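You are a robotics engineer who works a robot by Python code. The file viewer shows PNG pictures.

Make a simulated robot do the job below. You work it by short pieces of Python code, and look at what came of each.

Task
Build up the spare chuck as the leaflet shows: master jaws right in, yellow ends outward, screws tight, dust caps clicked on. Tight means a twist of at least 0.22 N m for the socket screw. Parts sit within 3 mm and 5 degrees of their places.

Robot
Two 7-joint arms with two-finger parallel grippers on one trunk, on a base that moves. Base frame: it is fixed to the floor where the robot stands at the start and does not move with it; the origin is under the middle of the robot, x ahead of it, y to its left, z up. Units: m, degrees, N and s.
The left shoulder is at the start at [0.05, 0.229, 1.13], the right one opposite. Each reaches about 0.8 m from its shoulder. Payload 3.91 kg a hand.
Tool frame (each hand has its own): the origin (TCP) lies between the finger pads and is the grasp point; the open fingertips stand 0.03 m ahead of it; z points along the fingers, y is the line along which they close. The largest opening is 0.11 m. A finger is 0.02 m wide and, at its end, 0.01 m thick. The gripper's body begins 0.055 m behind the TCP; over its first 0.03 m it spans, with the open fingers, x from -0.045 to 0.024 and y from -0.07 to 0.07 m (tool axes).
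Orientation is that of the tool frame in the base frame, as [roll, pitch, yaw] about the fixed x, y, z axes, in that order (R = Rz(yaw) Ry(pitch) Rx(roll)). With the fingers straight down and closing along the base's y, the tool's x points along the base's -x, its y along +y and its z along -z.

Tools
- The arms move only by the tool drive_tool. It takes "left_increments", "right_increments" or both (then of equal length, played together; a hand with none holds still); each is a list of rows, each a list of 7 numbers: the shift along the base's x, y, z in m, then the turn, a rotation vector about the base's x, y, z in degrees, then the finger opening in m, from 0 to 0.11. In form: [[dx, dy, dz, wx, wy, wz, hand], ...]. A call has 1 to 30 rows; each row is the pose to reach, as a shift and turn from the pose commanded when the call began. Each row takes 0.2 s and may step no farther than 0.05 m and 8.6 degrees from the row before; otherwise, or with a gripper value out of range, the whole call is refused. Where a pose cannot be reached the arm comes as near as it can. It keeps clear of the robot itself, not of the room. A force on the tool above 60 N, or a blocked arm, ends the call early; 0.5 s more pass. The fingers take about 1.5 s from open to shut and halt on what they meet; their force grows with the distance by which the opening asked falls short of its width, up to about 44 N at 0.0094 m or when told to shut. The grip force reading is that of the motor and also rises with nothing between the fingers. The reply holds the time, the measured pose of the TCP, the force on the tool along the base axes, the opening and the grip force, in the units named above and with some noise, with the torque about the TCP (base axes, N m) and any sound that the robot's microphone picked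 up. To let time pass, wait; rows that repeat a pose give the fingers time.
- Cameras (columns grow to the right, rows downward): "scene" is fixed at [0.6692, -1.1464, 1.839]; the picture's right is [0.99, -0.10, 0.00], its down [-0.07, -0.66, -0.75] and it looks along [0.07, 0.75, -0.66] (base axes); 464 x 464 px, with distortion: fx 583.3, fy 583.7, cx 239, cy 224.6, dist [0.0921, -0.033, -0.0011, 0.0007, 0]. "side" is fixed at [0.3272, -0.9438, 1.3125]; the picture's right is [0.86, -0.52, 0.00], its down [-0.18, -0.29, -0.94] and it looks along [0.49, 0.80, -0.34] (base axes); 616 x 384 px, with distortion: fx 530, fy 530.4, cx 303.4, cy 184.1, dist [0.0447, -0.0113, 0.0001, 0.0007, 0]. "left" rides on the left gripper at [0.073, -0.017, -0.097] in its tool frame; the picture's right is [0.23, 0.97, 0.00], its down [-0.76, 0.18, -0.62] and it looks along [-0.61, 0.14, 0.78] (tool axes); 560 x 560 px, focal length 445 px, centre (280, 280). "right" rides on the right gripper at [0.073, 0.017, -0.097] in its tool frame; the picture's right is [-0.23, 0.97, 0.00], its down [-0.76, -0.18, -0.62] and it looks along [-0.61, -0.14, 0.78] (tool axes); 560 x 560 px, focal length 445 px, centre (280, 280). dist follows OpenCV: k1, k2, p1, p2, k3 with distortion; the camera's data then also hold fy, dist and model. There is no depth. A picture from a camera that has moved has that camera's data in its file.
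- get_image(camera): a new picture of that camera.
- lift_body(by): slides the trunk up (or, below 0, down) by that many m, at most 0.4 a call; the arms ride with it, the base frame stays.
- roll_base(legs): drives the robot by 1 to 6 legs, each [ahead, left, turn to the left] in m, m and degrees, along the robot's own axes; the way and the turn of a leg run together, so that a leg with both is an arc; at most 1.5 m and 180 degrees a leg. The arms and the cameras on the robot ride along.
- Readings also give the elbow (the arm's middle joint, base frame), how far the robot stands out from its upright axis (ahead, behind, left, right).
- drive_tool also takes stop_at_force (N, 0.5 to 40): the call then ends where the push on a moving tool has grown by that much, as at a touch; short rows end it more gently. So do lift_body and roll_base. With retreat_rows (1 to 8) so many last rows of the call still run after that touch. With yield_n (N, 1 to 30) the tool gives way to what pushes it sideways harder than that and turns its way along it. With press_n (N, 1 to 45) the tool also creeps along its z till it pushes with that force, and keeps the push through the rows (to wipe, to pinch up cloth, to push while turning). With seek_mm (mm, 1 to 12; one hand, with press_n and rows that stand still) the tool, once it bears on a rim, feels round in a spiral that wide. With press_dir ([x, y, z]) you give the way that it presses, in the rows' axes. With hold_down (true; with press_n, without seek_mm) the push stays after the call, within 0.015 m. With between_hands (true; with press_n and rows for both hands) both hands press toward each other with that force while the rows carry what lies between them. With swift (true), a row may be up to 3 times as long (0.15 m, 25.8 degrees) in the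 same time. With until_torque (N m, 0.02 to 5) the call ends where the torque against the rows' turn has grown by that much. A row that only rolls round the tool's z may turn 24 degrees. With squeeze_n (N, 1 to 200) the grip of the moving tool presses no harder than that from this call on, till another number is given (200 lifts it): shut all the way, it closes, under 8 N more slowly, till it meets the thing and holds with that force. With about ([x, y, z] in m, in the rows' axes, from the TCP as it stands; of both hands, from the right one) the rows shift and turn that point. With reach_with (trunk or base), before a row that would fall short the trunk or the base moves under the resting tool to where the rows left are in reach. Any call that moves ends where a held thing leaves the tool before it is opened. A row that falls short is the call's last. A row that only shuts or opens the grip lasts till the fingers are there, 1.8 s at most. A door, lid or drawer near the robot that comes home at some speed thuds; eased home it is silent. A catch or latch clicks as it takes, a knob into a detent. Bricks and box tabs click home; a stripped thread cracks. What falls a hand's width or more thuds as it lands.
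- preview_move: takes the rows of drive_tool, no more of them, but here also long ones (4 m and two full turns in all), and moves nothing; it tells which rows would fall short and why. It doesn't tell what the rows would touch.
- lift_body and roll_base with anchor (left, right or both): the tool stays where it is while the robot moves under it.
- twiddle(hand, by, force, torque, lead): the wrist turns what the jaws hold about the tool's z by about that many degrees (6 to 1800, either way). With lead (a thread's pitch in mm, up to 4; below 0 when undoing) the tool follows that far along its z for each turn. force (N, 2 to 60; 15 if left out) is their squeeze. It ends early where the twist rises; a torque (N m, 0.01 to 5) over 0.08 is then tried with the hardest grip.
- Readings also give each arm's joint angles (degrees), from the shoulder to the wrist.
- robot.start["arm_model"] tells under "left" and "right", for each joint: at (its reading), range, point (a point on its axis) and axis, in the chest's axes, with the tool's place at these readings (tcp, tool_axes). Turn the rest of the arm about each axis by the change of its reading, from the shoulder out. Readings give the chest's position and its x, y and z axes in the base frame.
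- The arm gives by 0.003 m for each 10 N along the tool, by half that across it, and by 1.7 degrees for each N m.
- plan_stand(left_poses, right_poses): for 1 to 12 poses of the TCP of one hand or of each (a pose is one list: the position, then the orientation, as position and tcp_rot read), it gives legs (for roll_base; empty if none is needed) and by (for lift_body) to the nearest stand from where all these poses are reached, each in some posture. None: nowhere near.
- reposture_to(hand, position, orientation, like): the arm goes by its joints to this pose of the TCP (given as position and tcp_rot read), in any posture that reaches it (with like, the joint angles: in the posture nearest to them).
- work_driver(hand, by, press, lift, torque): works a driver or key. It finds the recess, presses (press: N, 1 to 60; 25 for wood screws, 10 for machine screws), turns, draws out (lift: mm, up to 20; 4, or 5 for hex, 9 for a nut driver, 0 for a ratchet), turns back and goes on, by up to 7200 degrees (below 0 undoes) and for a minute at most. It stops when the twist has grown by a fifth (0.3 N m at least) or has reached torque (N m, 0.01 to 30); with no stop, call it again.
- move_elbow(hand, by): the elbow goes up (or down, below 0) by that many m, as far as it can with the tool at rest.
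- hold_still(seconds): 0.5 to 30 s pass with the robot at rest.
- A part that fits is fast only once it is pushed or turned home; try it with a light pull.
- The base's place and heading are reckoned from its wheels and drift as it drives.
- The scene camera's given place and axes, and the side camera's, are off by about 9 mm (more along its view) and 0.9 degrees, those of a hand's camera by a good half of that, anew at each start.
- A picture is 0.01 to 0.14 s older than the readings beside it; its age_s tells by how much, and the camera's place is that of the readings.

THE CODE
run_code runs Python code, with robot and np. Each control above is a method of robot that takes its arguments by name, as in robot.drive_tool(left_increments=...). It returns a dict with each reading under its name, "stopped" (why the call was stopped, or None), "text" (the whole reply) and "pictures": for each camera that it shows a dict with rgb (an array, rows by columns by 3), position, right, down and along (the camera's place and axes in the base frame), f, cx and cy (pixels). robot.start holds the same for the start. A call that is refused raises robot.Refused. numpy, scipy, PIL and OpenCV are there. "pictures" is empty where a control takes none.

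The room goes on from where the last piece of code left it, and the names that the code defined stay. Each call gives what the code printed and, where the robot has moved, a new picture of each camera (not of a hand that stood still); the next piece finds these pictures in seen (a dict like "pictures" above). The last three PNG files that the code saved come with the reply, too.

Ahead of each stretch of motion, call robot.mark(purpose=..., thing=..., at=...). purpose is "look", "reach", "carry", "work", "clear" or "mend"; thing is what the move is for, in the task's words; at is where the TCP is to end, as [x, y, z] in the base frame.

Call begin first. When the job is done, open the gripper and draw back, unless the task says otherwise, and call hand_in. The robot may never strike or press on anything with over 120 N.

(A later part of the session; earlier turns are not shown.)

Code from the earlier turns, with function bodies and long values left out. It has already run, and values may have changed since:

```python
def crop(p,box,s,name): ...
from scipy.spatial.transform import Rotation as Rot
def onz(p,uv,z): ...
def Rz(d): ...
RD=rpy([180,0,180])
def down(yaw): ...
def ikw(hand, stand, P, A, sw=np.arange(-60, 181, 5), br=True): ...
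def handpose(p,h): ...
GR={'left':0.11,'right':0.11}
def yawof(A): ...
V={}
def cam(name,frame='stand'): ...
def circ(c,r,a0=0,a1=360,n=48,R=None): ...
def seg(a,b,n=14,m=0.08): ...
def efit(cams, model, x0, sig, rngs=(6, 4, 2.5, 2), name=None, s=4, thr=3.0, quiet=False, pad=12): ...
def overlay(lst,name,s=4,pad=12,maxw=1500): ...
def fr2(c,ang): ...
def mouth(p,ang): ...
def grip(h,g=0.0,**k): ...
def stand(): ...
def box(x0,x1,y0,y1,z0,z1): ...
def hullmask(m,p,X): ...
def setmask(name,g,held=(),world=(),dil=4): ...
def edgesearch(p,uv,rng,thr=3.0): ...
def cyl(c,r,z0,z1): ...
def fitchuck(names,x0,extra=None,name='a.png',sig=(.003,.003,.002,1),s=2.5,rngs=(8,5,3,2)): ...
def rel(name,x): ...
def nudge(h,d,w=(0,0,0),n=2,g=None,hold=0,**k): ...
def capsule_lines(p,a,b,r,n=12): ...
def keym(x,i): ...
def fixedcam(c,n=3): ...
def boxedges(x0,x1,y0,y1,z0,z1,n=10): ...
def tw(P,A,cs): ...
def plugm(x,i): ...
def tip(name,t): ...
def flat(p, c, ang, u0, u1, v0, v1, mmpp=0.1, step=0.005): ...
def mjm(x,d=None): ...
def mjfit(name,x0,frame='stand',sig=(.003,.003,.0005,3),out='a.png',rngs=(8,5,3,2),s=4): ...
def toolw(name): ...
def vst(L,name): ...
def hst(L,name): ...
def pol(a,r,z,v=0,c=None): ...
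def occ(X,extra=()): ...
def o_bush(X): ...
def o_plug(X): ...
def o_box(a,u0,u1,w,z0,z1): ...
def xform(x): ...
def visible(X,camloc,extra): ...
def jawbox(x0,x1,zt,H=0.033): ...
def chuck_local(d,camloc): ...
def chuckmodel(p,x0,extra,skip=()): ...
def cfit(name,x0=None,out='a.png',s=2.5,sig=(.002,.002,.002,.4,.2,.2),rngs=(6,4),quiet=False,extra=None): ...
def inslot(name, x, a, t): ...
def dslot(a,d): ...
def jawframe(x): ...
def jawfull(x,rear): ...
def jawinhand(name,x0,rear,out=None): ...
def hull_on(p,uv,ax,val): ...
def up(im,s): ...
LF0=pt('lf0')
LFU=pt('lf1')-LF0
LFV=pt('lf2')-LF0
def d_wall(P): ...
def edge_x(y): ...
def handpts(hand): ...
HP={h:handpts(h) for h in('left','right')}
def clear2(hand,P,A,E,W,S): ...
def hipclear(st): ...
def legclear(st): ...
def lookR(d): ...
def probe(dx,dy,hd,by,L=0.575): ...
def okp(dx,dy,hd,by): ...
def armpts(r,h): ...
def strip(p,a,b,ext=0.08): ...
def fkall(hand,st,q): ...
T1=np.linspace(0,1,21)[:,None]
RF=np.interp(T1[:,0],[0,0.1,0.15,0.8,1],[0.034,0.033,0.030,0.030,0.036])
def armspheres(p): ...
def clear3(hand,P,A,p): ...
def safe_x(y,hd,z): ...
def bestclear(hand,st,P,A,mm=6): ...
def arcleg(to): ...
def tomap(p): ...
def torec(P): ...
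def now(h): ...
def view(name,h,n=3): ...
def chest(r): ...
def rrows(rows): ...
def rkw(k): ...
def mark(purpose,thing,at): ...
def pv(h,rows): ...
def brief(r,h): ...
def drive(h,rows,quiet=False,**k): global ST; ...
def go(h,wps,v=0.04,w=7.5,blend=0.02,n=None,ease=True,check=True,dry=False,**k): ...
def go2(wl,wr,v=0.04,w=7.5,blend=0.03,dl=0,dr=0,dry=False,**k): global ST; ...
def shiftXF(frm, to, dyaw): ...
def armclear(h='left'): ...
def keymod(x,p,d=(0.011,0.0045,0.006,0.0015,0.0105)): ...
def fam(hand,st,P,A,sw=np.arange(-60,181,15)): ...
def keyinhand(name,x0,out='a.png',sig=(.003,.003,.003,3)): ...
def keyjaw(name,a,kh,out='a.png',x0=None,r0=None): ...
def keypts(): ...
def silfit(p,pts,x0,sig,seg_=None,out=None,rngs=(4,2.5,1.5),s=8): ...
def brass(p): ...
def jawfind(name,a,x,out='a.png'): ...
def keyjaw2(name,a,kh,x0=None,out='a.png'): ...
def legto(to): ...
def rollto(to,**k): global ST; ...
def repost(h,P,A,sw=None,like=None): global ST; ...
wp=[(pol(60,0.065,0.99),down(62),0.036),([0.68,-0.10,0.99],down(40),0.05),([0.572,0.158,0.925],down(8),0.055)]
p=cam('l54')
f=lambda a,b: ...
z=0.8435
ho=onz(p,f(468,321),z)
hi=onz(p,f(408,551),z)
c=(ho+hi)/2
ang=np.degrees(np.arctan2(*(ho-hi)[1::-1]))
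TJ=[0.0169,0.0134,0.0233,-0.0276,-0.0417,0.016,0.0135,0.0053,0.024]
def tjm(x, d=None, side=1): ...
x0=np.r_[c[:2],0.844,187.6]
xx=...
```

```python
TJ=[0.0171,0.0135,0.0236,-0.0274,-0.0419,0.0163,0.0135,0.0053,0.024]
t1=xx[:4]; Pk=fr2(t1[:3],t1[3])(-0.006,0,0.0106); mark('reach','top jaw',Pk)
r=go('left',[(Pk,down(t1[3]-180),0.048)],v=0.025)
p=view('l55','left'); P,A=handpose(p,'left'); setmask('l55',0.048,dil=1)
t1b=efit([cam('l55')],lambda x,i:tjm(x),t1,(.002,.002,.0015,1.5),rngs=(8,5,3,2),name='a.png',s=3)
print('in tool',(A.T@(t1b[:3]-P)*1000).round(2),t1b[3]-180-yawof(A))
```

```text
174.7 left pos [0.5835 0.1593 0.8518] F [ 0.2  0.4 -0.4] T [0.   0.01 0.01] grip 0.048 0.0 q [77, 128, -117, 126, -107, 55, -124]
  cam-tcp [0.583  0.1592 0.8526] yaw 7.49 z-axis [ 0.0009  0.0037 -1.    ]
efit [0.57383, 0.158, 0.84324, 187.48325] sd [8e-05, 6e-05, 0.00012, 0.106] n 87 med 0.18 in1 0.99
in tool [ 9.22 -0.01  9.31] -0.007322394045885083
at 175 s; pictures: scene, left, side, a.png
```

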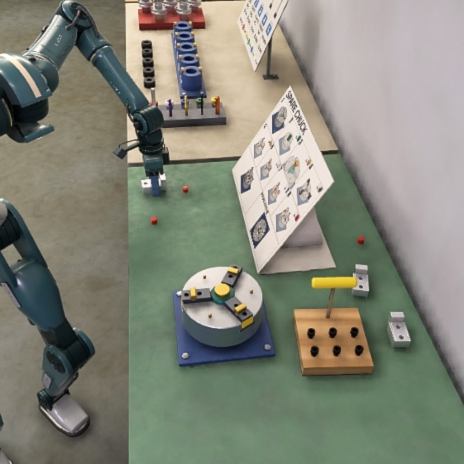

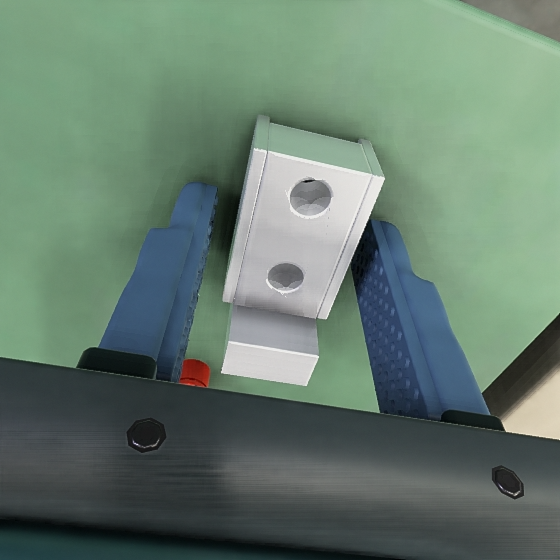

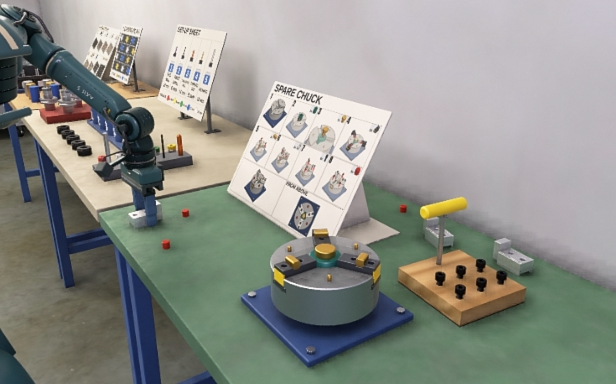

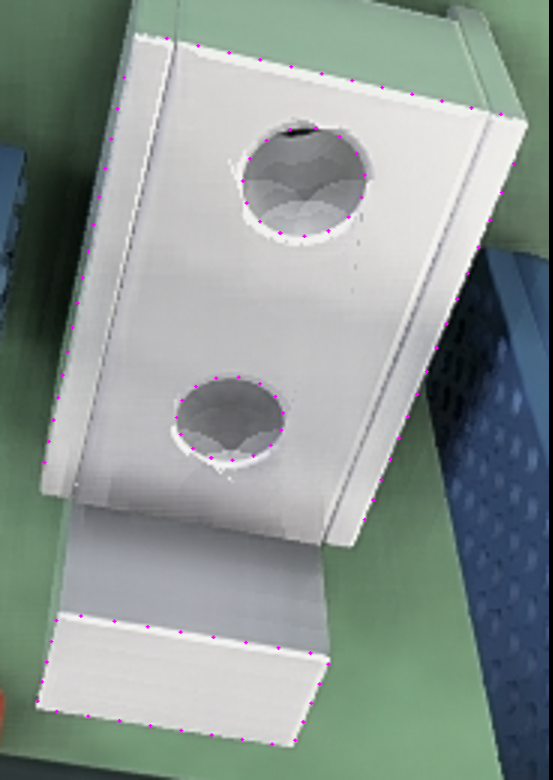

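```python
r=grip('left',0.0,squeeze_n=32)
def tjinhand(name,x0,side=1,out=None,g=0.034):
    setmask(name,g,dil=0)
    return efit([toolw(name)],lambda x,i:tjm(x,side=side),x0,(.002,.002,.0015,1.5),rngs=(6,4,2.5,2),name=out,s=3)
view('l56','left'); th=tjinhand('l56',[-0.0092,0,-0.0093,180])
Pt=pol(180,0.060+th[0],0.967); mark('carry','top jaw',Pt-[0,0,0.016])
wp=[([0.588,0.15,0.92],down(7.5),None),([0.66,-0.20,0.995],down(4),None),(Pt+[0,0.01,0.02],down(2.75),None),(Pt,down(2.75),None)]
r=go('left',wp,blend=0.025)
view('l57','left'); th=tjinhand('l57',th,out='a.png')
```

```text
176.0 left pos [0.5829 0.1589 0.852 ] F [ 0.2 -0.8  0.7] T [-0.03 -0.01  0.02] grip 0.0333 26.4 q [77, 128, -117, 126, -107, 55, -125]
efit [-0.00935, 0.00024, -0.00936, 180.13507] sd [8e-05, 5e-05, 0.00012, 0.09995] n 78 med 0.15 in1 0.99
179.8 left pos [ 0.6839 -0.3298  0.9652] F [-0.4  0.1 -0.8] T [-0.03 -0.02 -0.01] grip 0.0333 26.6 q [84, 41, -86, 79, -94, 89, -92]
  cam-tcp [ 0.6835 -0.3311  0.9643] yaw 2.51 z-axis [-0.0032 -0.0033 -1.    ]
efit [-0.00932, 0.00027, -0.00941, 180.0918] sd [8e-05, 5e-05, 0.00012, 0.1102] n 80 med 0.17 in1 0.99
at 180 s; pictures: scene, left, side, a.png
```

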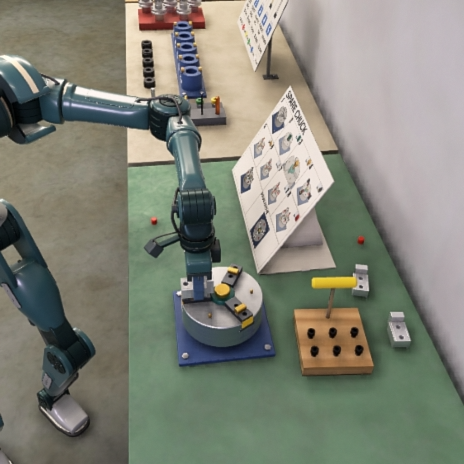

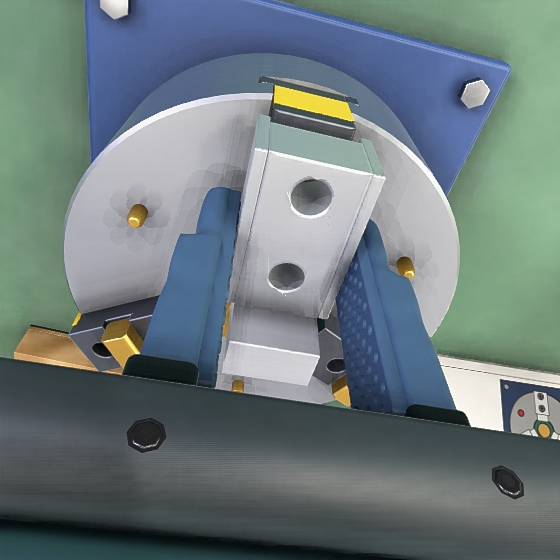

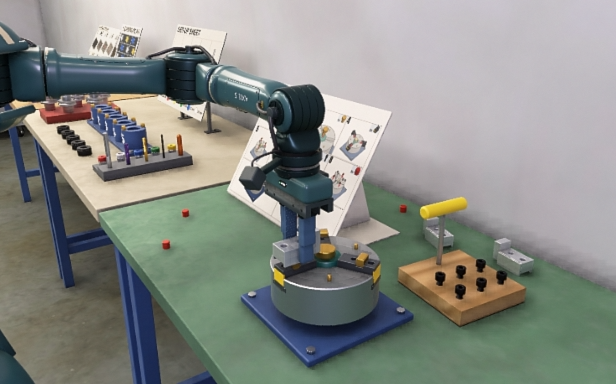

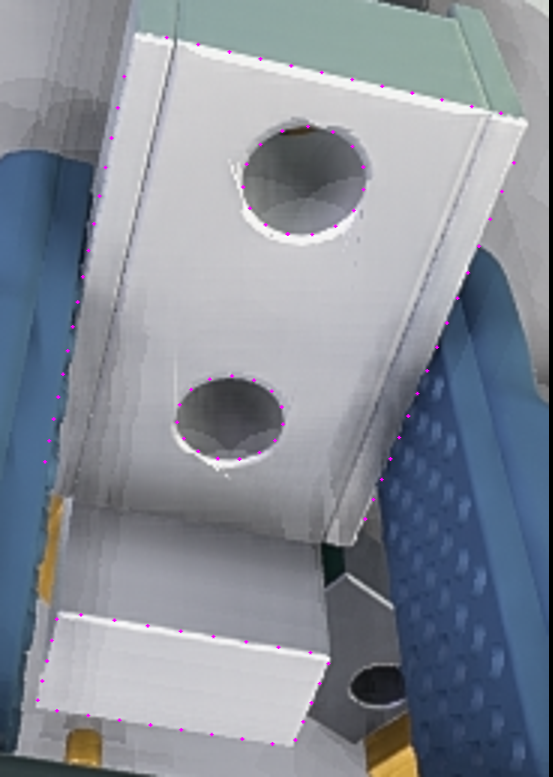

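```python
def tjheld(th):
    f=fr2(th[:3],th[3]); W,w,uo,ui,us,hs,hh,r,H=TJ
    B=[box(ui,uo,-W,W,-H,0),box(us,ui,-w,w,-0.02,hs)]
    return [np.array([f(*q) for q in b])@RD for b in B]
def tjjaw(name,a,th,out='a.png',x0=None,rngs=(6,4)):
    setmask(name,0.034,tjheld(th),dil=3); x=cfit(name,x0,out=None,rngs=rngs); p=cam(name)
    P,A=handpose(V[name],V[name]['hand']); K=P+A@RD.T@np.array(th[:3]); R,c=xform(x); F=R@Rz(a)
    d=F.T@(K-c)*1000; B=F.T@A; yw=(yawof(B)+th[3]+180)%360-180
    print('top jaw middle in slot frame (r,v,z)',d.round(2),'yaw %.2f'%yw,'tilt',np.degrees(B[:2,2]).round(2))
    if out:
        f=lambda *q:c+F@np.array(q)
        L=mjm(np.r_[pol(a,0.0254,x[2]+0.0117,c=x),x[3]+a])
        overlay([(p,[L[1],L[0]]+L[4:8]+[seg(f(0.0838,g*0.013,0),f(0.0838,g*0.013,0.0117),5) for g in(-1,1)])],out,s=5,pad=25)
    return d,yw,x
d,yw,x=tjjaw('l57',180,th)
```

```text
efit [0.73421, -0.32823, 0.91024, 3.03661, -0.02508, -0.01088] sd [5e-05, 4e-05, 0.00016, 0.10136, 0.07009, 0.07281] n 117 med 0.17 in1 0.99
top jaw middle in slot frame (r,v,z) [60.18 -0.13 44.7 ] yaw -0.44 tilt [0.21 0.15]
at 180 s; pictures: a.png
```

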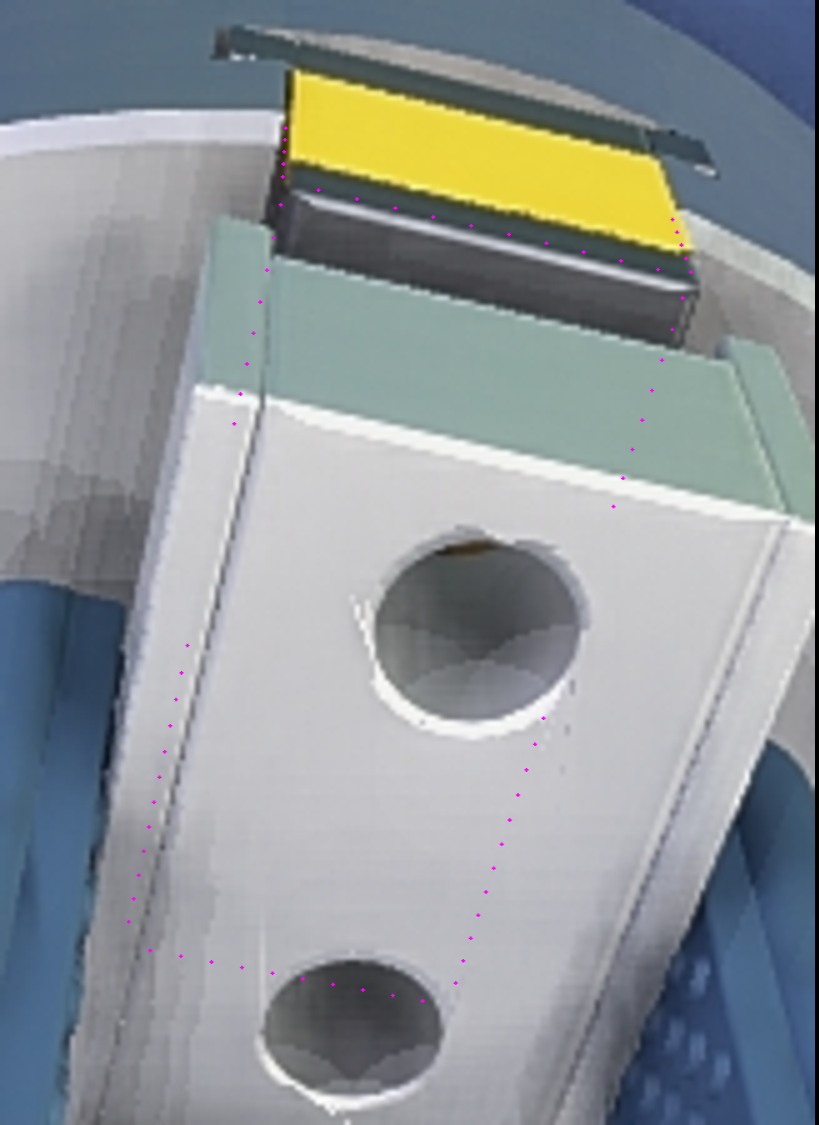

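```python
g=GR['left']
rows=[list(dslot(180,[-0.5*min(1,k/3),0,-k]))+[0,0,0.3*min(1,k/3),g] for k in(1.5,3.5,5.5,7.5,9.5,11.5,13,14.5,16)]
r=drive('left',rows,stop_at_force=6)
view('l58','left'); th2=tjinhand('l58',th); d,yw,x=tjjaw('l58',180,th2)
```

```text
181.9 left pos [ 0.684  -0.3298  0.9513] F [-0.7  0.7  3.4] T [ 0.07 -0.05 -0.03] grip 0.0333 25.8 q [83, 40, -86, 78, -95, 88, -92]
efit [-0.00931, 0.00026, -0.00941, 180.08883] sd [9e-05, 5e-05, 0.00012, 0.10862] n 79 med 0.18 in1 1.00
efit [0.73375, -0.32803, 0.91121, 2.98259, -0.04331, 0.03292] sd [4e-05, 4e-05, 0.00014, 0.09116, 0.06414, 0.06495] n 115 med 0.16 in1 0.98
top jaw middle in slot frame (r,v,z) [59.18 -0.23 31.45] yaw 0.11 tilt [0.03 0.05]
at 182 s; pictures: scene, left, side, a.png
```

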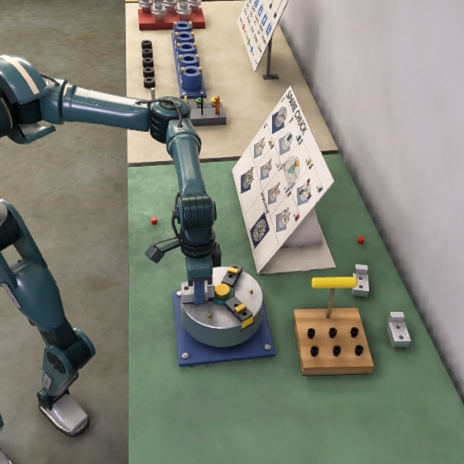

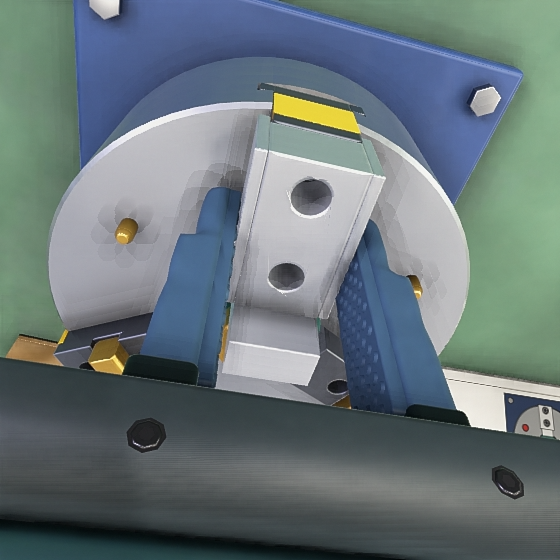

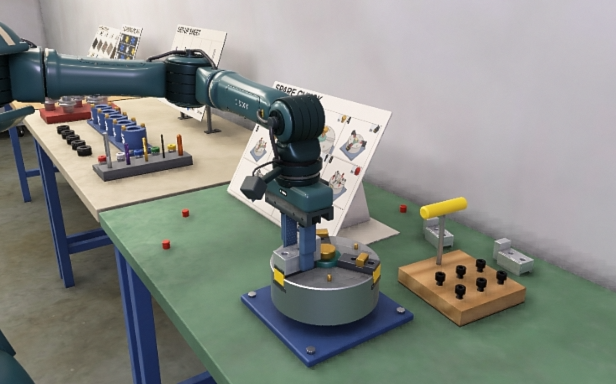

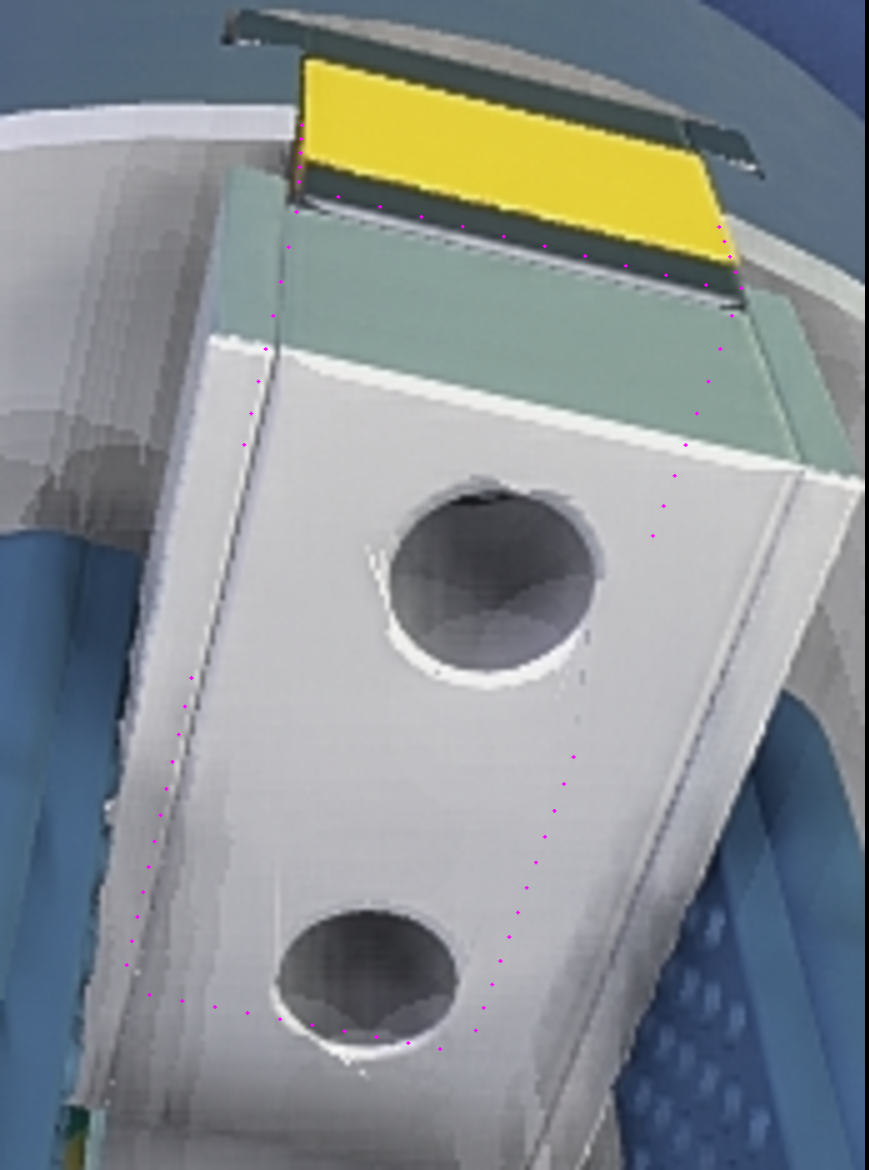

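```python
mark('clear','top jaw',pol(180,0.05,1.0))
r=grip('left',0.048)
p=view('l59','left'); setmask('l59',0.048,tjheld(th),dil=3); x=cfit('l59',out=None)
setmask('l59',0.048,dil=0)
tt=efit([cam('l59')],lambda x,i:tjm(x),np.r_[pol(180,0.0593,x[2]+0.0315,c=x),x[3]+180],(.002,.002,.0015,1.5),rngs=(5,3,2))
print('t1',(Rz(x[3]+180).T@(tt[:3]-x[:3])*1000).round(2),tt[3]-x[3])
T2=np.array([1.0602,-0.2502,0.8437,256.7]); T3=np.array([1.1058,-0.3965,0.8437,264.8])
gp=lambda t:fr2(t[:3],t[3])(-0.008,0,0.0102)
for st in [(0.32,-0.17,-80,1.181),(0.32,-0.20,-75,1.181),(0.32,-0.25,-70,1.181),(0.32,-0.30,-65,1.15)]:
    print(st,'safe_x %.3f hip %.3f leg %.3f'%(safe_x(st[1],st[2],st[3]),hipclear(st),legclear(st)))
    for n,P,y in [('t2',gp(T2),76.7),('t3',gp(T3),84.8),('j60',pol(60,0.052,0.955),242.75),('j-60',pol(-60,0.052,0.955),122.75)]:
        print('  ',n,bestclear('left',st,P,down(y))); fam('left',st,P,down(y))
```

```text
182.9 left pos [ 0.6841 -0.3298  0.9513] F [-0.2  0.   0.7] T [ 0.03 -0.01 -0.04] grip 0.0484 0.2 q [83, 40, -86, 78, -95, 88, -92]
efit [0.73379, -0.32807, 0.9112, 3.0121, 0.04229, -0.10408] sd [4e-05, 4e-05, 0.00014, 0.10077, 0.06756, 0.06724] n 120 med 0.17 in1 0.98
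efit [0.67452, -0.33099, 0.94263, 182.9941] sd [8e-05, 5e-05, 0.00012, 0.10888] n 93 med 0.23 in1 0.90
t1 [59.35 -0.2  31.42] 179.98199940998825
(0.32, -0.17, -80, 1.181) safe_x 0.318 hip 0.013 leg 0.139
   t2 (array([0.06 , 0.066, 0.044]), np.int64(-45), array([ 104.,   49.,  126.,   67.,   59.,   53., -126.]), 21)
     br 0 sw 105 [-60, 150] [-38, 63, 45, 67, -111, 86, -63] m 28 E [ 0.82 -0.06  1.07]
     br 1 sw 45 [-30, 135] [33, 101, -80, 67, -59, 53, -66] m 46 E [ 0.85 -0.11  1.22]
   t3 (array([0.095, 0.203, 0.009]), np.int64(35), array([  80.,   65., -137.,   22.,  -37.,   68.,  -67.]), 10)
     br 0 sw 45 [-60, 150] [77, 66, -124, 22, -48, 69, -66] m 20 E [ 0.85 -0.26  1.14]
   j60 None
     br 0 sw -60 [-60, 105] [114, -8, 114, 143, 91, 59, 13] m 1 E [ 0.58 -0.47  1.3 ]
     br 1 sw 30 [30, 105] [7, 139, -53, 143, -80, 30, 163] m 1 E [ 0.77 -0.13  1.4 ]
   j-60 (array([0.257, 0.182, 0.332]), np.int64(-20), array([142.,   5., 141., 132.,  55.,  24., -65.]), 6)
     br 0 sw 105 [-60, 120] [-36, 69, 37, 132, -103, 101, 51] m 12 E [ 0.84 -0.08  1.09]
     br 1 sw 45 [30, 105] [-2, 125, -28, 132, -78, 46, 51] m 12 E [ 0.81 -0.16  1.35]
(0.32, -0.2, -75, 1.181) safe_x 0.313 hip 0.016 leg 0.164
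   t2 (array([0.061, 0.066, 0.044]), np.int64(-45), array([ 103.,   45.,  127.,   68.,   59.,   53., -127.]), 20)
     br 0 sw 105 [-60, 150] [-32, 65, 38, 68, -111, 86, -64] m 29 E [ 0.82 -0.07  1.07]
     br 1 sw 45 [-15, 135] [13, 99, -60, 68, -59, 53, -67] m 48 E [ 0.85 -0.11  1.22]
   t3 (array([0.152, 0.203, 0.009]), np.int64(-45), array([ 84.,  46., 140.,  26.,  48.,  68., -86.]), 7)
     br 0 sw 60 [-60, 150] [74, 66, -107, 26, -63, 71, -63] m 24 E [ 0.85 -0.25  1.14]
   j60 None
   j-60 (array([0.257, 0.182, 0.332]), np.int64(30), array([-14., 138., -23., 133., -69.,  32.,  45.]), 9)
     br 0 sw 105 [-60, 120] [-29, 71, 30, 133, -103, 101, 50] m 11 E [ 0.83 -0.08  1.09]
     br 1 sw 45 [30, 90] [-6, 126, -23, 133, -79, 46, 51] m 11 E [ 0.81 -0.16  1.35]
(0.32, -0.25, -70, 1.181) safe_x 0.310 hip 0.022 leg 0.209
   t2 (array([0.064, 0.066, 0.044]), np.int64(-45), array([ 103.,   43.,  127.,   68.,   59.,   53., -131.]), 20)
     br 0 sw 105 [-60, 150] [-29, 66, 35, 68, -111, 86, -67] m 29 E [ 0.81 -0.08  1.07]
     br 1 sw 60 [-15, 120] [64, 96, -98, 68, -73, 61, -66] m 49 E [ 0.84 -0.1   1.19]
   t3 (array([0.172, 0.203, 0.009]), np.int64(-45), array([ 88.,  41., 138.,  33.,  49.,  65., -91.]), 9)
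     br 0 sw 60 [-60, 150] [78, 67, -111, 33, -65, 69, -62] m 31 E [ 0.86 -0.25  1.14]
   j60 None
   j-60 (array([0.257, 0.182, 0.332]), np.int64(30), array([-13., 138., -25., 137., -72.,  31.,  44.]), 7)
     br 0 sw -45 [-45, 120] [127, -15, 132, 137, 82, 45, -91] m 7 E [ 0.57 -0.48  1.35]
     br 1 sw 30 [30, 105] [-13, 138, -25, 137, -72, 31, 44] m 7 E [ 0.77 -0.21  1.4 ]
(0.32, -0.3, -65, 1.15) safe_x 0.316 hip 0.036 leg 0.254
   t2 (array([0.067, 0.066, 0.044]), np.int64(-45), array([ 107.,   40.,  124.,   69.,   57.,   56., -134.]), 23)
     br 0 sw -60 [-60, 150] [98, 36, 117, 69, 72, 63, -138] m 30 E [ 0.83 -0.38  1.17]
     br 1 sw 60 [-30, 120] [39, 98, -70, 69, -72, 63, -70] m 49 E [ 0.83 -0.11  1.17]
   t3 (array([0.185, 0.203, 0.009]), np.int64(-45), array([ 95.,  37., 133.,  41.,  50.,  65., -97.]), 14)
     br 0 sw 75 [-60, 150] [76, 70, -95, 41, -80, 75, -60] m 39 E [ 0.86 -0.24  1.12]
   j60 None
   j-60 None
     br 0 sw -45 [-45, 105] [133, -18, 128, 140, 74, 47, -94] m 4 E [ 0.57 -0.49  1.34]
     br 1 sw 30 [30, 105] [-4, 143, -28, 140, -64, 34, 31] m 4 E [ 0.74 -0.2   1.39]
at 183 s; pictures: scene, left, side
```

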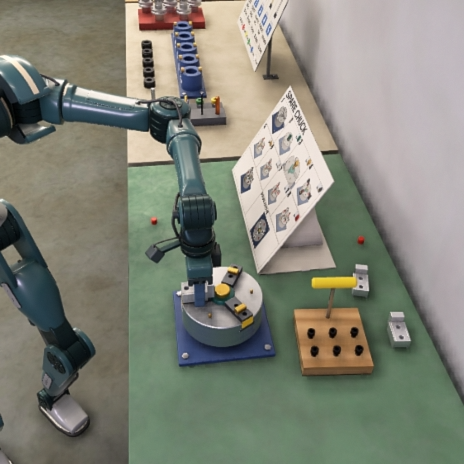

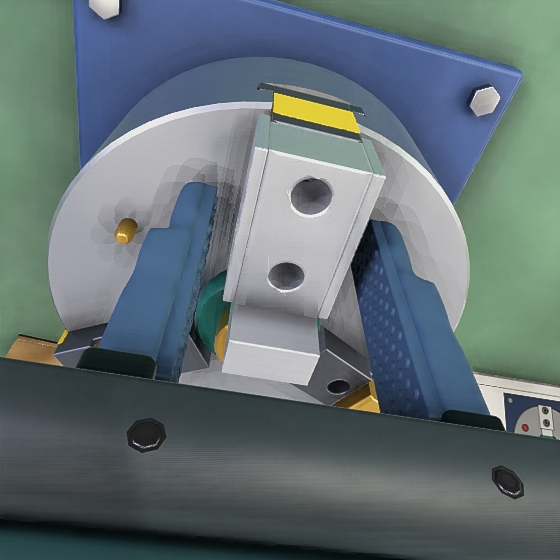

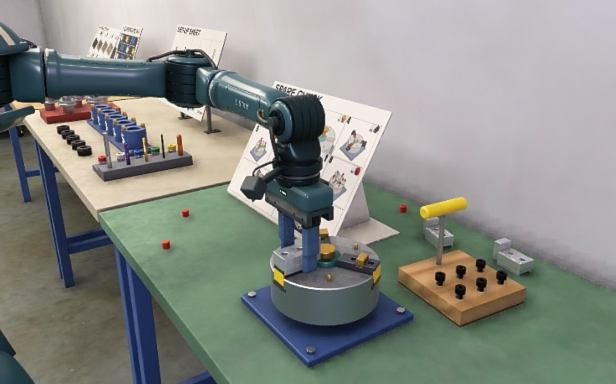

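```python
def swlist(st,P,A,sw=np.arange(0,106,15),h='left'):
    for s,q,E,W,S,m in ikw(h,st,P,A,sw,br=False):
        if q[5]>0: print('    ',s,q.round(0).astype(int).tolist(),'m',round(m),'clear',clear3(h,*fkall(h,st,q)).round(3),'E',E.round(2))
SA=(0.315,-0.21,-76,1.181); SB=(0.31,-0.085,-78,1.181)
for st in (SA,SB): print(st,'safe_x %.3f hip %.3f leg %.3f'%(safe_x(st[1],st[2],st[3]),hipclear(st),legclear(st)))
for n,st,P,y in [('t3',SA,gp(T3),84.8),('t2',SA,gp(T2),76.7),('t2h',SA,gp(T2)+[0,-0.03,0.08],76.7),('j-60',SA,pol(-60,0.052,0.955),122.75),('anch',SA,[0.78,-0.36,1.02],40),('j60',SB,pol(60,0.052,0.955),242.75),('j60A',SA[:3]+(1.27,),pol(60,0.052,0.955),242.75)]:
    print(n); swlist(st,P,down(y))
```

```text
(0.315, -0.21, -76, 1.181) safe_x 0.315 hip 0.021 leg 0.176
(0.31, -0.085, -78, 1.181) safe_x 0.311 hip 0.019 leg 0.075
t3
     45 [80, 66, -127, 26, -48, 68, -67] m 20 clear [0.093 0.203 0.009] E [ 0.85 -0.27  1.15]
     60 [73, 68, -106, 26, -63, 70, -65] m 24 clear [0.083 0.203 0.009] E [ 0.85 -0.26  1.14]
     75 [64, 68, -83, 26, -78, 74, -63] m 24 clear [0.076 0.203 0.009] E [ 0.85 -0.25  1.12]
     90 [55, 67, -60, 26, -93, 77, -63] m 24 clear [0.071 0.203 0.009] E [ 0.85 -0.25  1.11]
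     105 [49, 65, -40, 26, -108, 81, -64] m 24 clear [0.07  0.203 0.009] E [ 0.85 -0.25  1.1 ]
t2
     0 [135, 65, 138, 66, 0, 41, -99] m 9 clear [0.039 0.066 0.044] E [ 0.85 -0.23  1.26]
     15 [150, 71, 137, 66, -22, 43, -87] m 10 clear [0.027 0.066 0.044] E [ 0.85 -0.19  1.25]
     90 [-50, 70, 43, 66, -98, 78, -64] m 16 clear [-0.027  0.066  0.044] E [ 0.82 -0.07  1.11]
     105 [-35, 64, 43, 66, -111, 86, -66] m 29 clear [-0.028  0.066  0.044] E [ 0.81 -0.08  1.07]
     0 [-45, 115, -42, 66, 0, 41, -99] m 21 clear [0.039 0.066 0.044] E [ 0.85 -0.23  1.26]
     15 [-30, 109, -43, 66, -22, 43, -87] m 36 clear [0.027 0.066 0.044] E [ 0.85 -0.19  1.25]
     30 [-9, 104, -51, 66, -41, 47, -77] m 43 clear [0.014 0.066 0.044] E [ 0.85 -0.15  1.24]
     45 [26, 100, -73, 66, -58, 54, -70] m 47 clear [-0.     0.066  0.044] E [ 0.85 -0.12  1.21]
     60 [75, 100, -108, 66, -73, 61, -66] m 39 clear [-0.015  0.066  0.044] E [ 0.84 -0.09  1.18]
     75 [110, 104, -130, 66, -86, 69, -64] m 17 clear [-0.03   0.066  0.044] E [ 0.83 -0.08  1.15]
     90 [130, 110, -137, 66, -98, 78, -64] m 10 clear [-0.027  0.066  0.044] E [ 0.82 -0.07  1.11]
     105 [145, 116, -137, 66, -111, 86, -66] m 10 clear [-0.028  0.066  0.044] E [ 0.81 -0.08  1.07]
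t2h
     0 [146, 55, 130, 71, 0, 48, -96] m 17 clear [0.092 0.077 0.045] E [ 0.83 -0.24  1.31]
     15 [158, 60, 132, 71, -20, 49, -84] m 12 clear [0.088 0.077 0.045] E [ 0.83 -0.2   1.31]
     105 [-42, 71, 53, 71, -106, 94, -61] m 21 clear [0.005 0.077 0.045] E [ 0.83 -0.08  1.11]
     0 [-34, 125, -50, 71, 0, 48, -96] m 22 clear [0.092 0.077 0.045] E [ 0.83 -0.24  1.31]
     15 [-22, 120, -48, 71, -20, 49, -84] m 27 clear [0.088 0.077 0.045] E [ 0.83 -0.2   1.31]
     30 [-8, 114, -48, 71, -38, 53, -74] m 33 clear [0.08  0.078 0.045] E [ 0.84 -0.16  1.29]
     45 [10, 108, -53, 71, -54, 60, -67] m 39 clear [0.069 0.078 0.045] E [ 0.84 -0.13  1.26]
     60 [37, 104, -66, 71, -69, 68, -62] m 43 clear [0.055 0.078 0.046] E [ 0.84 -0.1   1.23]
     75 [74, 102, -91, 71, -81, 76, -60] m 39 clear [0.039 0.078 0.046] E [ 0.84 -0.09  1.19]
     90 [112, 104, -115, 71, -94, 85, -59] m 30 clear [0.022 0.078 0.046] E [ 0.83 -0.08  1.15]
     105 [138, 109, -127, 71, -106, 94, -61] m 20 clear [0.005 0.078 0.046] E [ 0.83 -0.08  1.11]
j-60
     0 [153, 19, 147, 134, 0, 13, -19] m 0 clear [0.257 0.182 0.332] E [ 0.69 -0.32  1.43]
     105 [-39, 68, 40, 134, -103, 101, 48] m 10 clear [0.082 0.182 0.332] E [ 0.82 -0.08  1.09]
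     30 [-10, 137, -29, 134, -70, 32, 43] m 10 clear [0.257 0.182 0.332] E [ 0.77 -0.21  1.4 ]
     45 [0, 126, -30, 134, -80, 45, 49] m 10 clear [0.237 0.182 0.332] E [ 0.8  -0.16  1.35]
     60 [15, 114, -37, 134, -86, 59, 51] m 10 clear [0.196 0.182 0.332] E [ 0.83 -0.12  1.3 ]
     75 [46, 105, -60, 134, -92, 73, 51] m 10 clear [0.149 0.182 0.332] E [ 0.84 -0.09  1.23]
     90 [104, 104, -110, 134, -97, 87, 50] m 10 clear [0.106 0.182 0.332] E [ 0.83 -0.08  1.16]
     105 [141, 112, -140, 134, -103, 101, 48] m 7 clear [0.082 0.182 0.332] E [ 0.82 -0.08  1.09]
anch
     0 [165, 13, 140, 133, 0, 28, -106] m 5 clear [0.265 0.201 0.34 ] E [ 0.65 -0.27  1.47]
     105 [-52, 72, 66, 133, -90, 106, -37] m 9 clear [0.094 0.201 0.34 ] E [ 0.83 -0.07  1.13]
     30 [3, 145, -34, 133, -50, 40, -60] m 2 clear [0.265 0.201 0.34 ] E [ 0.73 -0.16  1.43]
     45 [13, 134, -34, 133, -63, 52, -49] m 11 clear [0.261 0.201 0.34 ] E [ 0.77 -0.12  1.39]
     60 [26, 123, -38, 133, -72, 65, -43] m 11 clear [0.238 0.201 0.34 ] E [ 0.79 -0.09  1.33]
     75 [45, 113, -49, 133, -79, 78, -39] m 11 clear [0.187 0.201 0.34 ] E [ 0.82 -0.07  1.27]
     90 [81, 107, -76, 133, -84, 92, -37] m 11 clear [0.131 0.201 0.34 ] E [ 0.83 -0.06  1.2 ]
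     105 [128, 108, -114, 133, -90, 106, -37] m 9 clear [0.094 0.201 0.34 ] E [ 0.83 -0.07  1.13]
j60
     105 [-30, 71, 32, 131, -103, 101, 170] m 2 clear [0.072 0.133 0.35 ] E [0.83 0.01 1.09]
     30 [-14, 137, -25, 131, -66, 33, 163] m 9 clear [0.212 0.133 0.35 ] E [ 0.77 -0.11  1.39]
     45 [-5, 125, -24, 131, -77, 46, 170] m 2 clear [0.21  0.133 0.35 ] E [ 0.8  -0.07  1.35]
j60A
     15 [157, 51, 134, 138, -130, 17, -152] m 6 clear [0.212 0.133 0.351] E [ 0.81 -0.22  1.44]
     105 [-57, 44, 42, 138, -122, 93, 150] m 6 clear [0.184 0.133 0.351] E [0.72 0.02 1.14]
     15 [-23, 129, -46, 138, -130, 17, -152] m 6 clear [0.212 0.133 0.351] E [ 0.81 -0.22  1.44]
     60 [58, 113, -100, 138, -113, 55, 170] m 2 clear [0.203 0.133 0.351] E [ 0.81 -0.04  1.32]
     75 [88, 118, -121, 138, -115, 68, 163] m 6 clear [0.191 0.133 0.351] E [ 0.79 -0.01  1.26]
     90 [109, 127, -133, 138, -118, 81, 157] m 6 clear [0.184 0.133 0.351] E [0.76 0.01 1.2 ]
     105 [123, 136, -138, 138, -122, 93, 150] m 6 clear [0.184 0.133 0.351] E [0.72 0.02 1.14]
at 183 s; pictures: none, as the robot has not moved
```

```python
def lean(yaw,t):
    # t>0: wrist moves toward the camera side (azimuth yaw+180)
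    return down(yaw)@Rot.from_euler('y',-t,degrees=True).as_matrix()
print((-lean(90,30)[:,2]).round(2))
import time; t0=time.time()
C3=np.array([1.105,-0.092,0.826]); res=[]
for y in(-0.09,-0.2,-0.3,-0.4):
  for z in(1.10,1.18,1.26):
    st=(safe_x(y,-78,z),y,-78,z); bb=[]
    for yaw in(45,68,90,112):
      for t in(0,20,35,50,65):
        for fl in(0,1):
            A=lean(yaw+180*fl,t*(1-2*fl)); P=C3-A[:,2]*0.022
            for s,q,E,W,S,m in ikw('left',st,P,A,np.arange(-45,76,15),br=False):
                if m<6 or q[5]<0: continue
                Xa,ra=armspheres(fkall('left',st,q)[2]); Xh=P+HP['left'][0]@A.T
                c=np.r_[clear3('left',P,A,fkall('left',st,q)[2]),(Xh[:,2]-HP['left'][1])[Xh[:,2]>0.84].min()-0.8195+0.02]
                bb.append((round(min(c[0],c[1],c[2]+0.015),3),yaw+180*fl,t*(1-2*fl),s,q.round(0).astype(int).tolist(),c.round(3)))
    bb.sort(key=lambda k:-k[0]); print(np.round(st,3))
    for k in bb[:2]: print('    ',k)
    k=[k for k in bb if k[3]>=15]; print('   +',k[0] if k else None)
print(time.time()-t0); print(HP['left'],RF,T1.ravel(),LF0,LFU,LFV)
```

```text
[-0.   -0.5   0.87]
[  0.319  -0.09  -78.      1.1  ]
     (np.float64(0.037), 45, 65, np.int64(-45), [100, 31, 134, 86, -69, 26, -28], array([0.037, 0.042, 0.022, 0.028]))
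     (np.float64(0.037), 225, -65, np.int64(-45), [100, 31, 134, 86, -69, 26, 152], array([0.037, 0.042, 0.022, 0.038]))
   + (np.float64(0.006), 45, 0, np.int64(15), [-12, 111, -61, 57, -18, 56, -126], array([ 0.006,  0.092, -0.002,  0.038]))
[  0.311  -0.09  -78.      1.18 ]
     (np.float64(0.016), 45, 50, np.int64(-45), [93, 38, 138, 75, -40, 16, -57], array([0.016, 0.028, 0.022, 0.027]))
     (np.float64(0.016), 225, -50, np.int64(-45), [93, 38, 138, 75, -40, 16, 123], array([0.016, 0.028, 0.022, 0.031]))
   + (np.float64(0.011), 45, 0, np.int64(15), [-39, 100, -36, 46, -18, 53, -128], array([ 0.011,  0.092, -0.002,  0.038]))
[  0.311  -0.09  -78.      1.26 ]
     (np.float64(0.007), 45, 0, np.int64(15), [45, 78, -122, 28, -17, 55, -130], array([ 0.007,  0.092, -0.002,  0.038]))
     (np.float64(0.007), 68, 0, np.int64(15), [45, 78, -122, 28, -17, 55, -107], array([ 0.007,  0.092, -0.007,  0.038]))
   + (np.float64(0.007), 45, 0, np.int64(15), [45, 78, -122, 28, -17, 55, -130], array([ 0.007,  0.092, -0.002,  0.038]))
[  0.325  -0.2   -78.      1.1  ]
     (np.float64(0.037), 45, 65, np.int64(-45), [104, 43, 130, 93, -109, 24, 5], array([0.047, 0.042, 0.022, 0.028]))
     (np.float64(0.037), 45, 65, np.int64(-30), [115, 50, 132, 93, -112, 34, -3], array([0.042, 0.042, 0.022, 0.028]))
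   + (np.float64(0.022), 68, 65, np.int64(15), [-38, 108, -36, 73, -99, 71, -36], array([0.022, 0.111, 0.015, 0.028]))
[  0.317  -0.2   -78.      1.18 ]
     (np.float64(0.031), 68, 50, np.int64(-45), [89, 52, 140, 63, -19, 31, -70], array([0.068, 0.086, 0.016, 0.027]))
     (np.float64(0.031), 248, -50, np.int64(-45), [89, 52, 140, 63, -19, 31, 110], array([0.068, 0.086, 0.016, 0.031]))
   + (np.float64(0.009), 68, 50, np.int64(15), [-55, 101, -21, 63, -90, 57, -44], array([0.009, 0.086, 0.016, 0.027]))
[  0.317  -0.2   -78.      1.26 ]
     (np.float64(0.03), 68, 65, np.int64(0), [45, 63, -138, 33, -84, 62, -42], array([0.047, 0.111, 0.015, 0.028]))
     (np.float64(0.03), 68, 65, np.int64(15), [37, 65, -117, 33, -99, 66, -43], array([0.036, 0.111, 0.015, 0.028]))
   + (np.float64(0.03), 68, 65, np.int64(15), [37, 65, -117, 33, -99, 66, -43], array([0.036, 0.111, 0.015, 0.028]))
[  0.33  -0.3  -78.     1.1 ]
     (np.float64(0.037), 45, 65, np.int64(-45), [108, 56, 124, 92, -138, 27, 25], array([0.05 , 0.042, 0.022, 0.028]))
     (np.float64(0.037), 45, 65, np.int64(-30), [126, 62, 119, 92, -135, 35, 10], array([0.048, 0.042, 0.022, 0.028]))
   + (np.float64(0.03), 68, 65, np.int64(15), [4, 105, -80, 76, -110, 65, -35], array([0.04 , 0.111, 0.015, 0.028]))
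[  0.322  -0.3   -78.      1.18 ]
     (np.float64(0.031), 68, 50, np.int64(-45), [89, 63, 140, 64, -26, 22, -71], array([0.08 , 0.086, 0.016, 0.027]))
     (np.float64(0.031), 68, 50, np.int64(-15), [118, 75, 139, 64, -72, 34, -48], array([0.058, 0.086, 0.016, 0.027]))
   + (np.float64(0.024), 68, 50, np.int64(15), [22, 97, -98, 64, -99, 50, -46], array([0.024, 0.086, 0.016, 0.027]))
[  0.322  -0.3   -78.      1.26 ]
     (np.float64(0.031), 68, 50, np.int64(0), [33, 81, -123, 47, -85, 42, -48], array([0.042, 0.086, 0.016, 0.027]))
     (np.float64(0.031), 248, -50, np.int64(0), [33, 81, -123, 47, -85, 42, 132], array([0.042, 0.086, 0.016, 0.031]))
   + (np.float64(0.03), 68, 65, np.int64(15), [10, 72, -88, 39, -109, 60, -40], array([0.053, 0.111, 0.015, 0.028]))
[  0.335  -0.4   -78.      1.1  ]
     (np.float64(0.037), 45, 65, np.int64(-45), [117, 71, 113, 86, -157, 29, 35], array([0.052, 0.042, 0.022, 0.028]))
     (np.float64(0.037), 45, 65, np.int64(-30), [149, 73, 94, 86, -152, 34, 17], array([0.049, 0.042, 0.022, 0.028]))
   + (np.float64(0.031), 68, 50, np.int64(15), [39, 114, -116, 71, -100, 44, -55], array([0.039, 0.086, 0.016, 0.027]))
[  0.327  -0.4   -78.      1.18 ]
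     (np.float64(0.037), 45, 65, np.int64(-15), [32, 94, -135, 72, -148, 40, 0], array([0.041, 0.042, 0.022, 0.028]))
     (np.float64(0.031), 68, 50, np.int64(-30), [104, 82, 138, 58, -56, 22, -61], array([0.079, 0.086, 0.016, 0.027]))
   + (np.float64(0.015), 90, 50, np.int64(15), [-35, 79, -40, 25, -76, 61, -69], array([0.071, 0.139, 0.   , 0.027]))
[  0.327  -0.4   -78.      1.26 ]
     (np.float64(0.037), 45, 65, np.int64(-30), [9, 76, -124, 54, -137, 35, 5], array([0.045, 0.042, 0.022, 0.028]))
     (np.float64(0.037), 45, 65, np.int64(-15), [-19, 77, -82, 54, -143, 39, -4], array([0.039, 0.042, 0.022, 0.028]))
   + (np.float64(0.031), 68, 50, np.int64(15), [-42, 74, -33, 39, -100, 41, -57], array([0.047, 0.086, 0.016, 0.027]))
3.3324759006500244
(array([[-0.024, -0.056, -0.055],
       [-0.024, -0.056, -0.078],
       [-0.024, -0.056, -0.1  ],
       [-0.024, -0.028, -0.055],
       [-0.024, -0.028, -0.078],
       [-0.024, -0.028, -0.1  ],
       [-0.024,  0.   , -0.055],
       [-0.024,  0.   , -0.078],
       [-0.024,  0.   , -0.1  ],
       [-0.024,  0.028, -0.055],
       [-0.024,  0.028, -0.078],
       [-0.024,  0.028, -0.1  ],
       [-0.024,  0.056, -0.055],
       [-0.024,  0.056, -0.078],
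       [-0.024,  0.056, -0.1  ],
       [ 0.024, -0.056, -0.055],
       [ 0.024, -0.056, -0.078],
       [ 0.024, -0.056, -0.1  ],
       [ 0.024, -0.028, -0.055],
       [ 0.024, -0.028, -0.078],
       [ 0.024, -0.028, -0.1  ],
       [ 0.024,  0.   , -0.055],
       [ 0.024,  0.   , -0.078],
       [ 0.024,  0.   , -0.1  ],
       [ 0.024,  0.028, -0.055],
       [ 0.024,  0.028, -0.078],
       [ 0.024,  0.028, -0.1  ],
       [ 0.024,  0.056, -0.055],
       [ 0.024,  0.056, -0.078],
       [ 0.024,  0.056, -0.1  ],
       [-0.045, -0.028, -0.06 ],
       [-0.045, -0.028, -0.105],
       [-0.045,  0.028, -0.06 ],
       [-0.045,  0.028, -0.105],
       [ 0.083, -0.02 , -0.11 ],
       [ 0.05 , -0.012, -0.125],
       [ 0.   ,  0.   , -0.11 ],
       [ 0.   ,  0.   , -0.135],
       [ 0.   ,  0.   , -0.16 ],
       [ 0.   ,  0.   , -0.19 ],
       [ 0.   , -0.03 ,  0.025],
       [ 0.   , -0.03 ,  0.   ],
       [ 0.   , -0.03 , -0.03 ],
       [ 0.   ,  0.03 ,  0.025],
       [ 0.   ,  0.03 ,  0.   ],
       [ 0.   ,  0.03 , -0.03 ]]), array([0.   , 0.   , 0.   , 0.   , 0.   , 0.   , 0.   , 0.   , 0.   , 0.   , 0.   , 0.   , 0.   , 0.   , 0.   , 0.   , 0.   , 0.   , 0.   , 0.   , 0.   ,
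       0.   , 0.   , 0.   , 0.   , 0.   , 0.   , 0.   , 0.   , 0.   , 0.   , 0.   , 0.   , 0.   , 0.021, 0.015, 0.033, 0.035, 0.036, 0.045, 0.01 , 0.01 ,
       0.01 , 0.01 , 0.01 , 0.01 ])) [0.034  0.0335 0.033  0.03   0.03   0.03   0.03   0.03   0.03   0.03   0.03   0.03   0.03   0.03   0.03   0.03   0.03   0.0315 0.033  0.0345 0.036 ] [0.   0.05 0.1  0.15 0.2  0.25 0.3  0.35 0.4  0.45 0.5  0.55 0.6  0.65 0.7  0.75 0.8  0.85 0.9  0.95 1.  ] [ 0.8299 -0.1877  0.8235] [-0.0253  0.4203  0.    ] [0.1513 0.0111 0.2608]
at 183 s; pictures: none, as the robot has not moved
```

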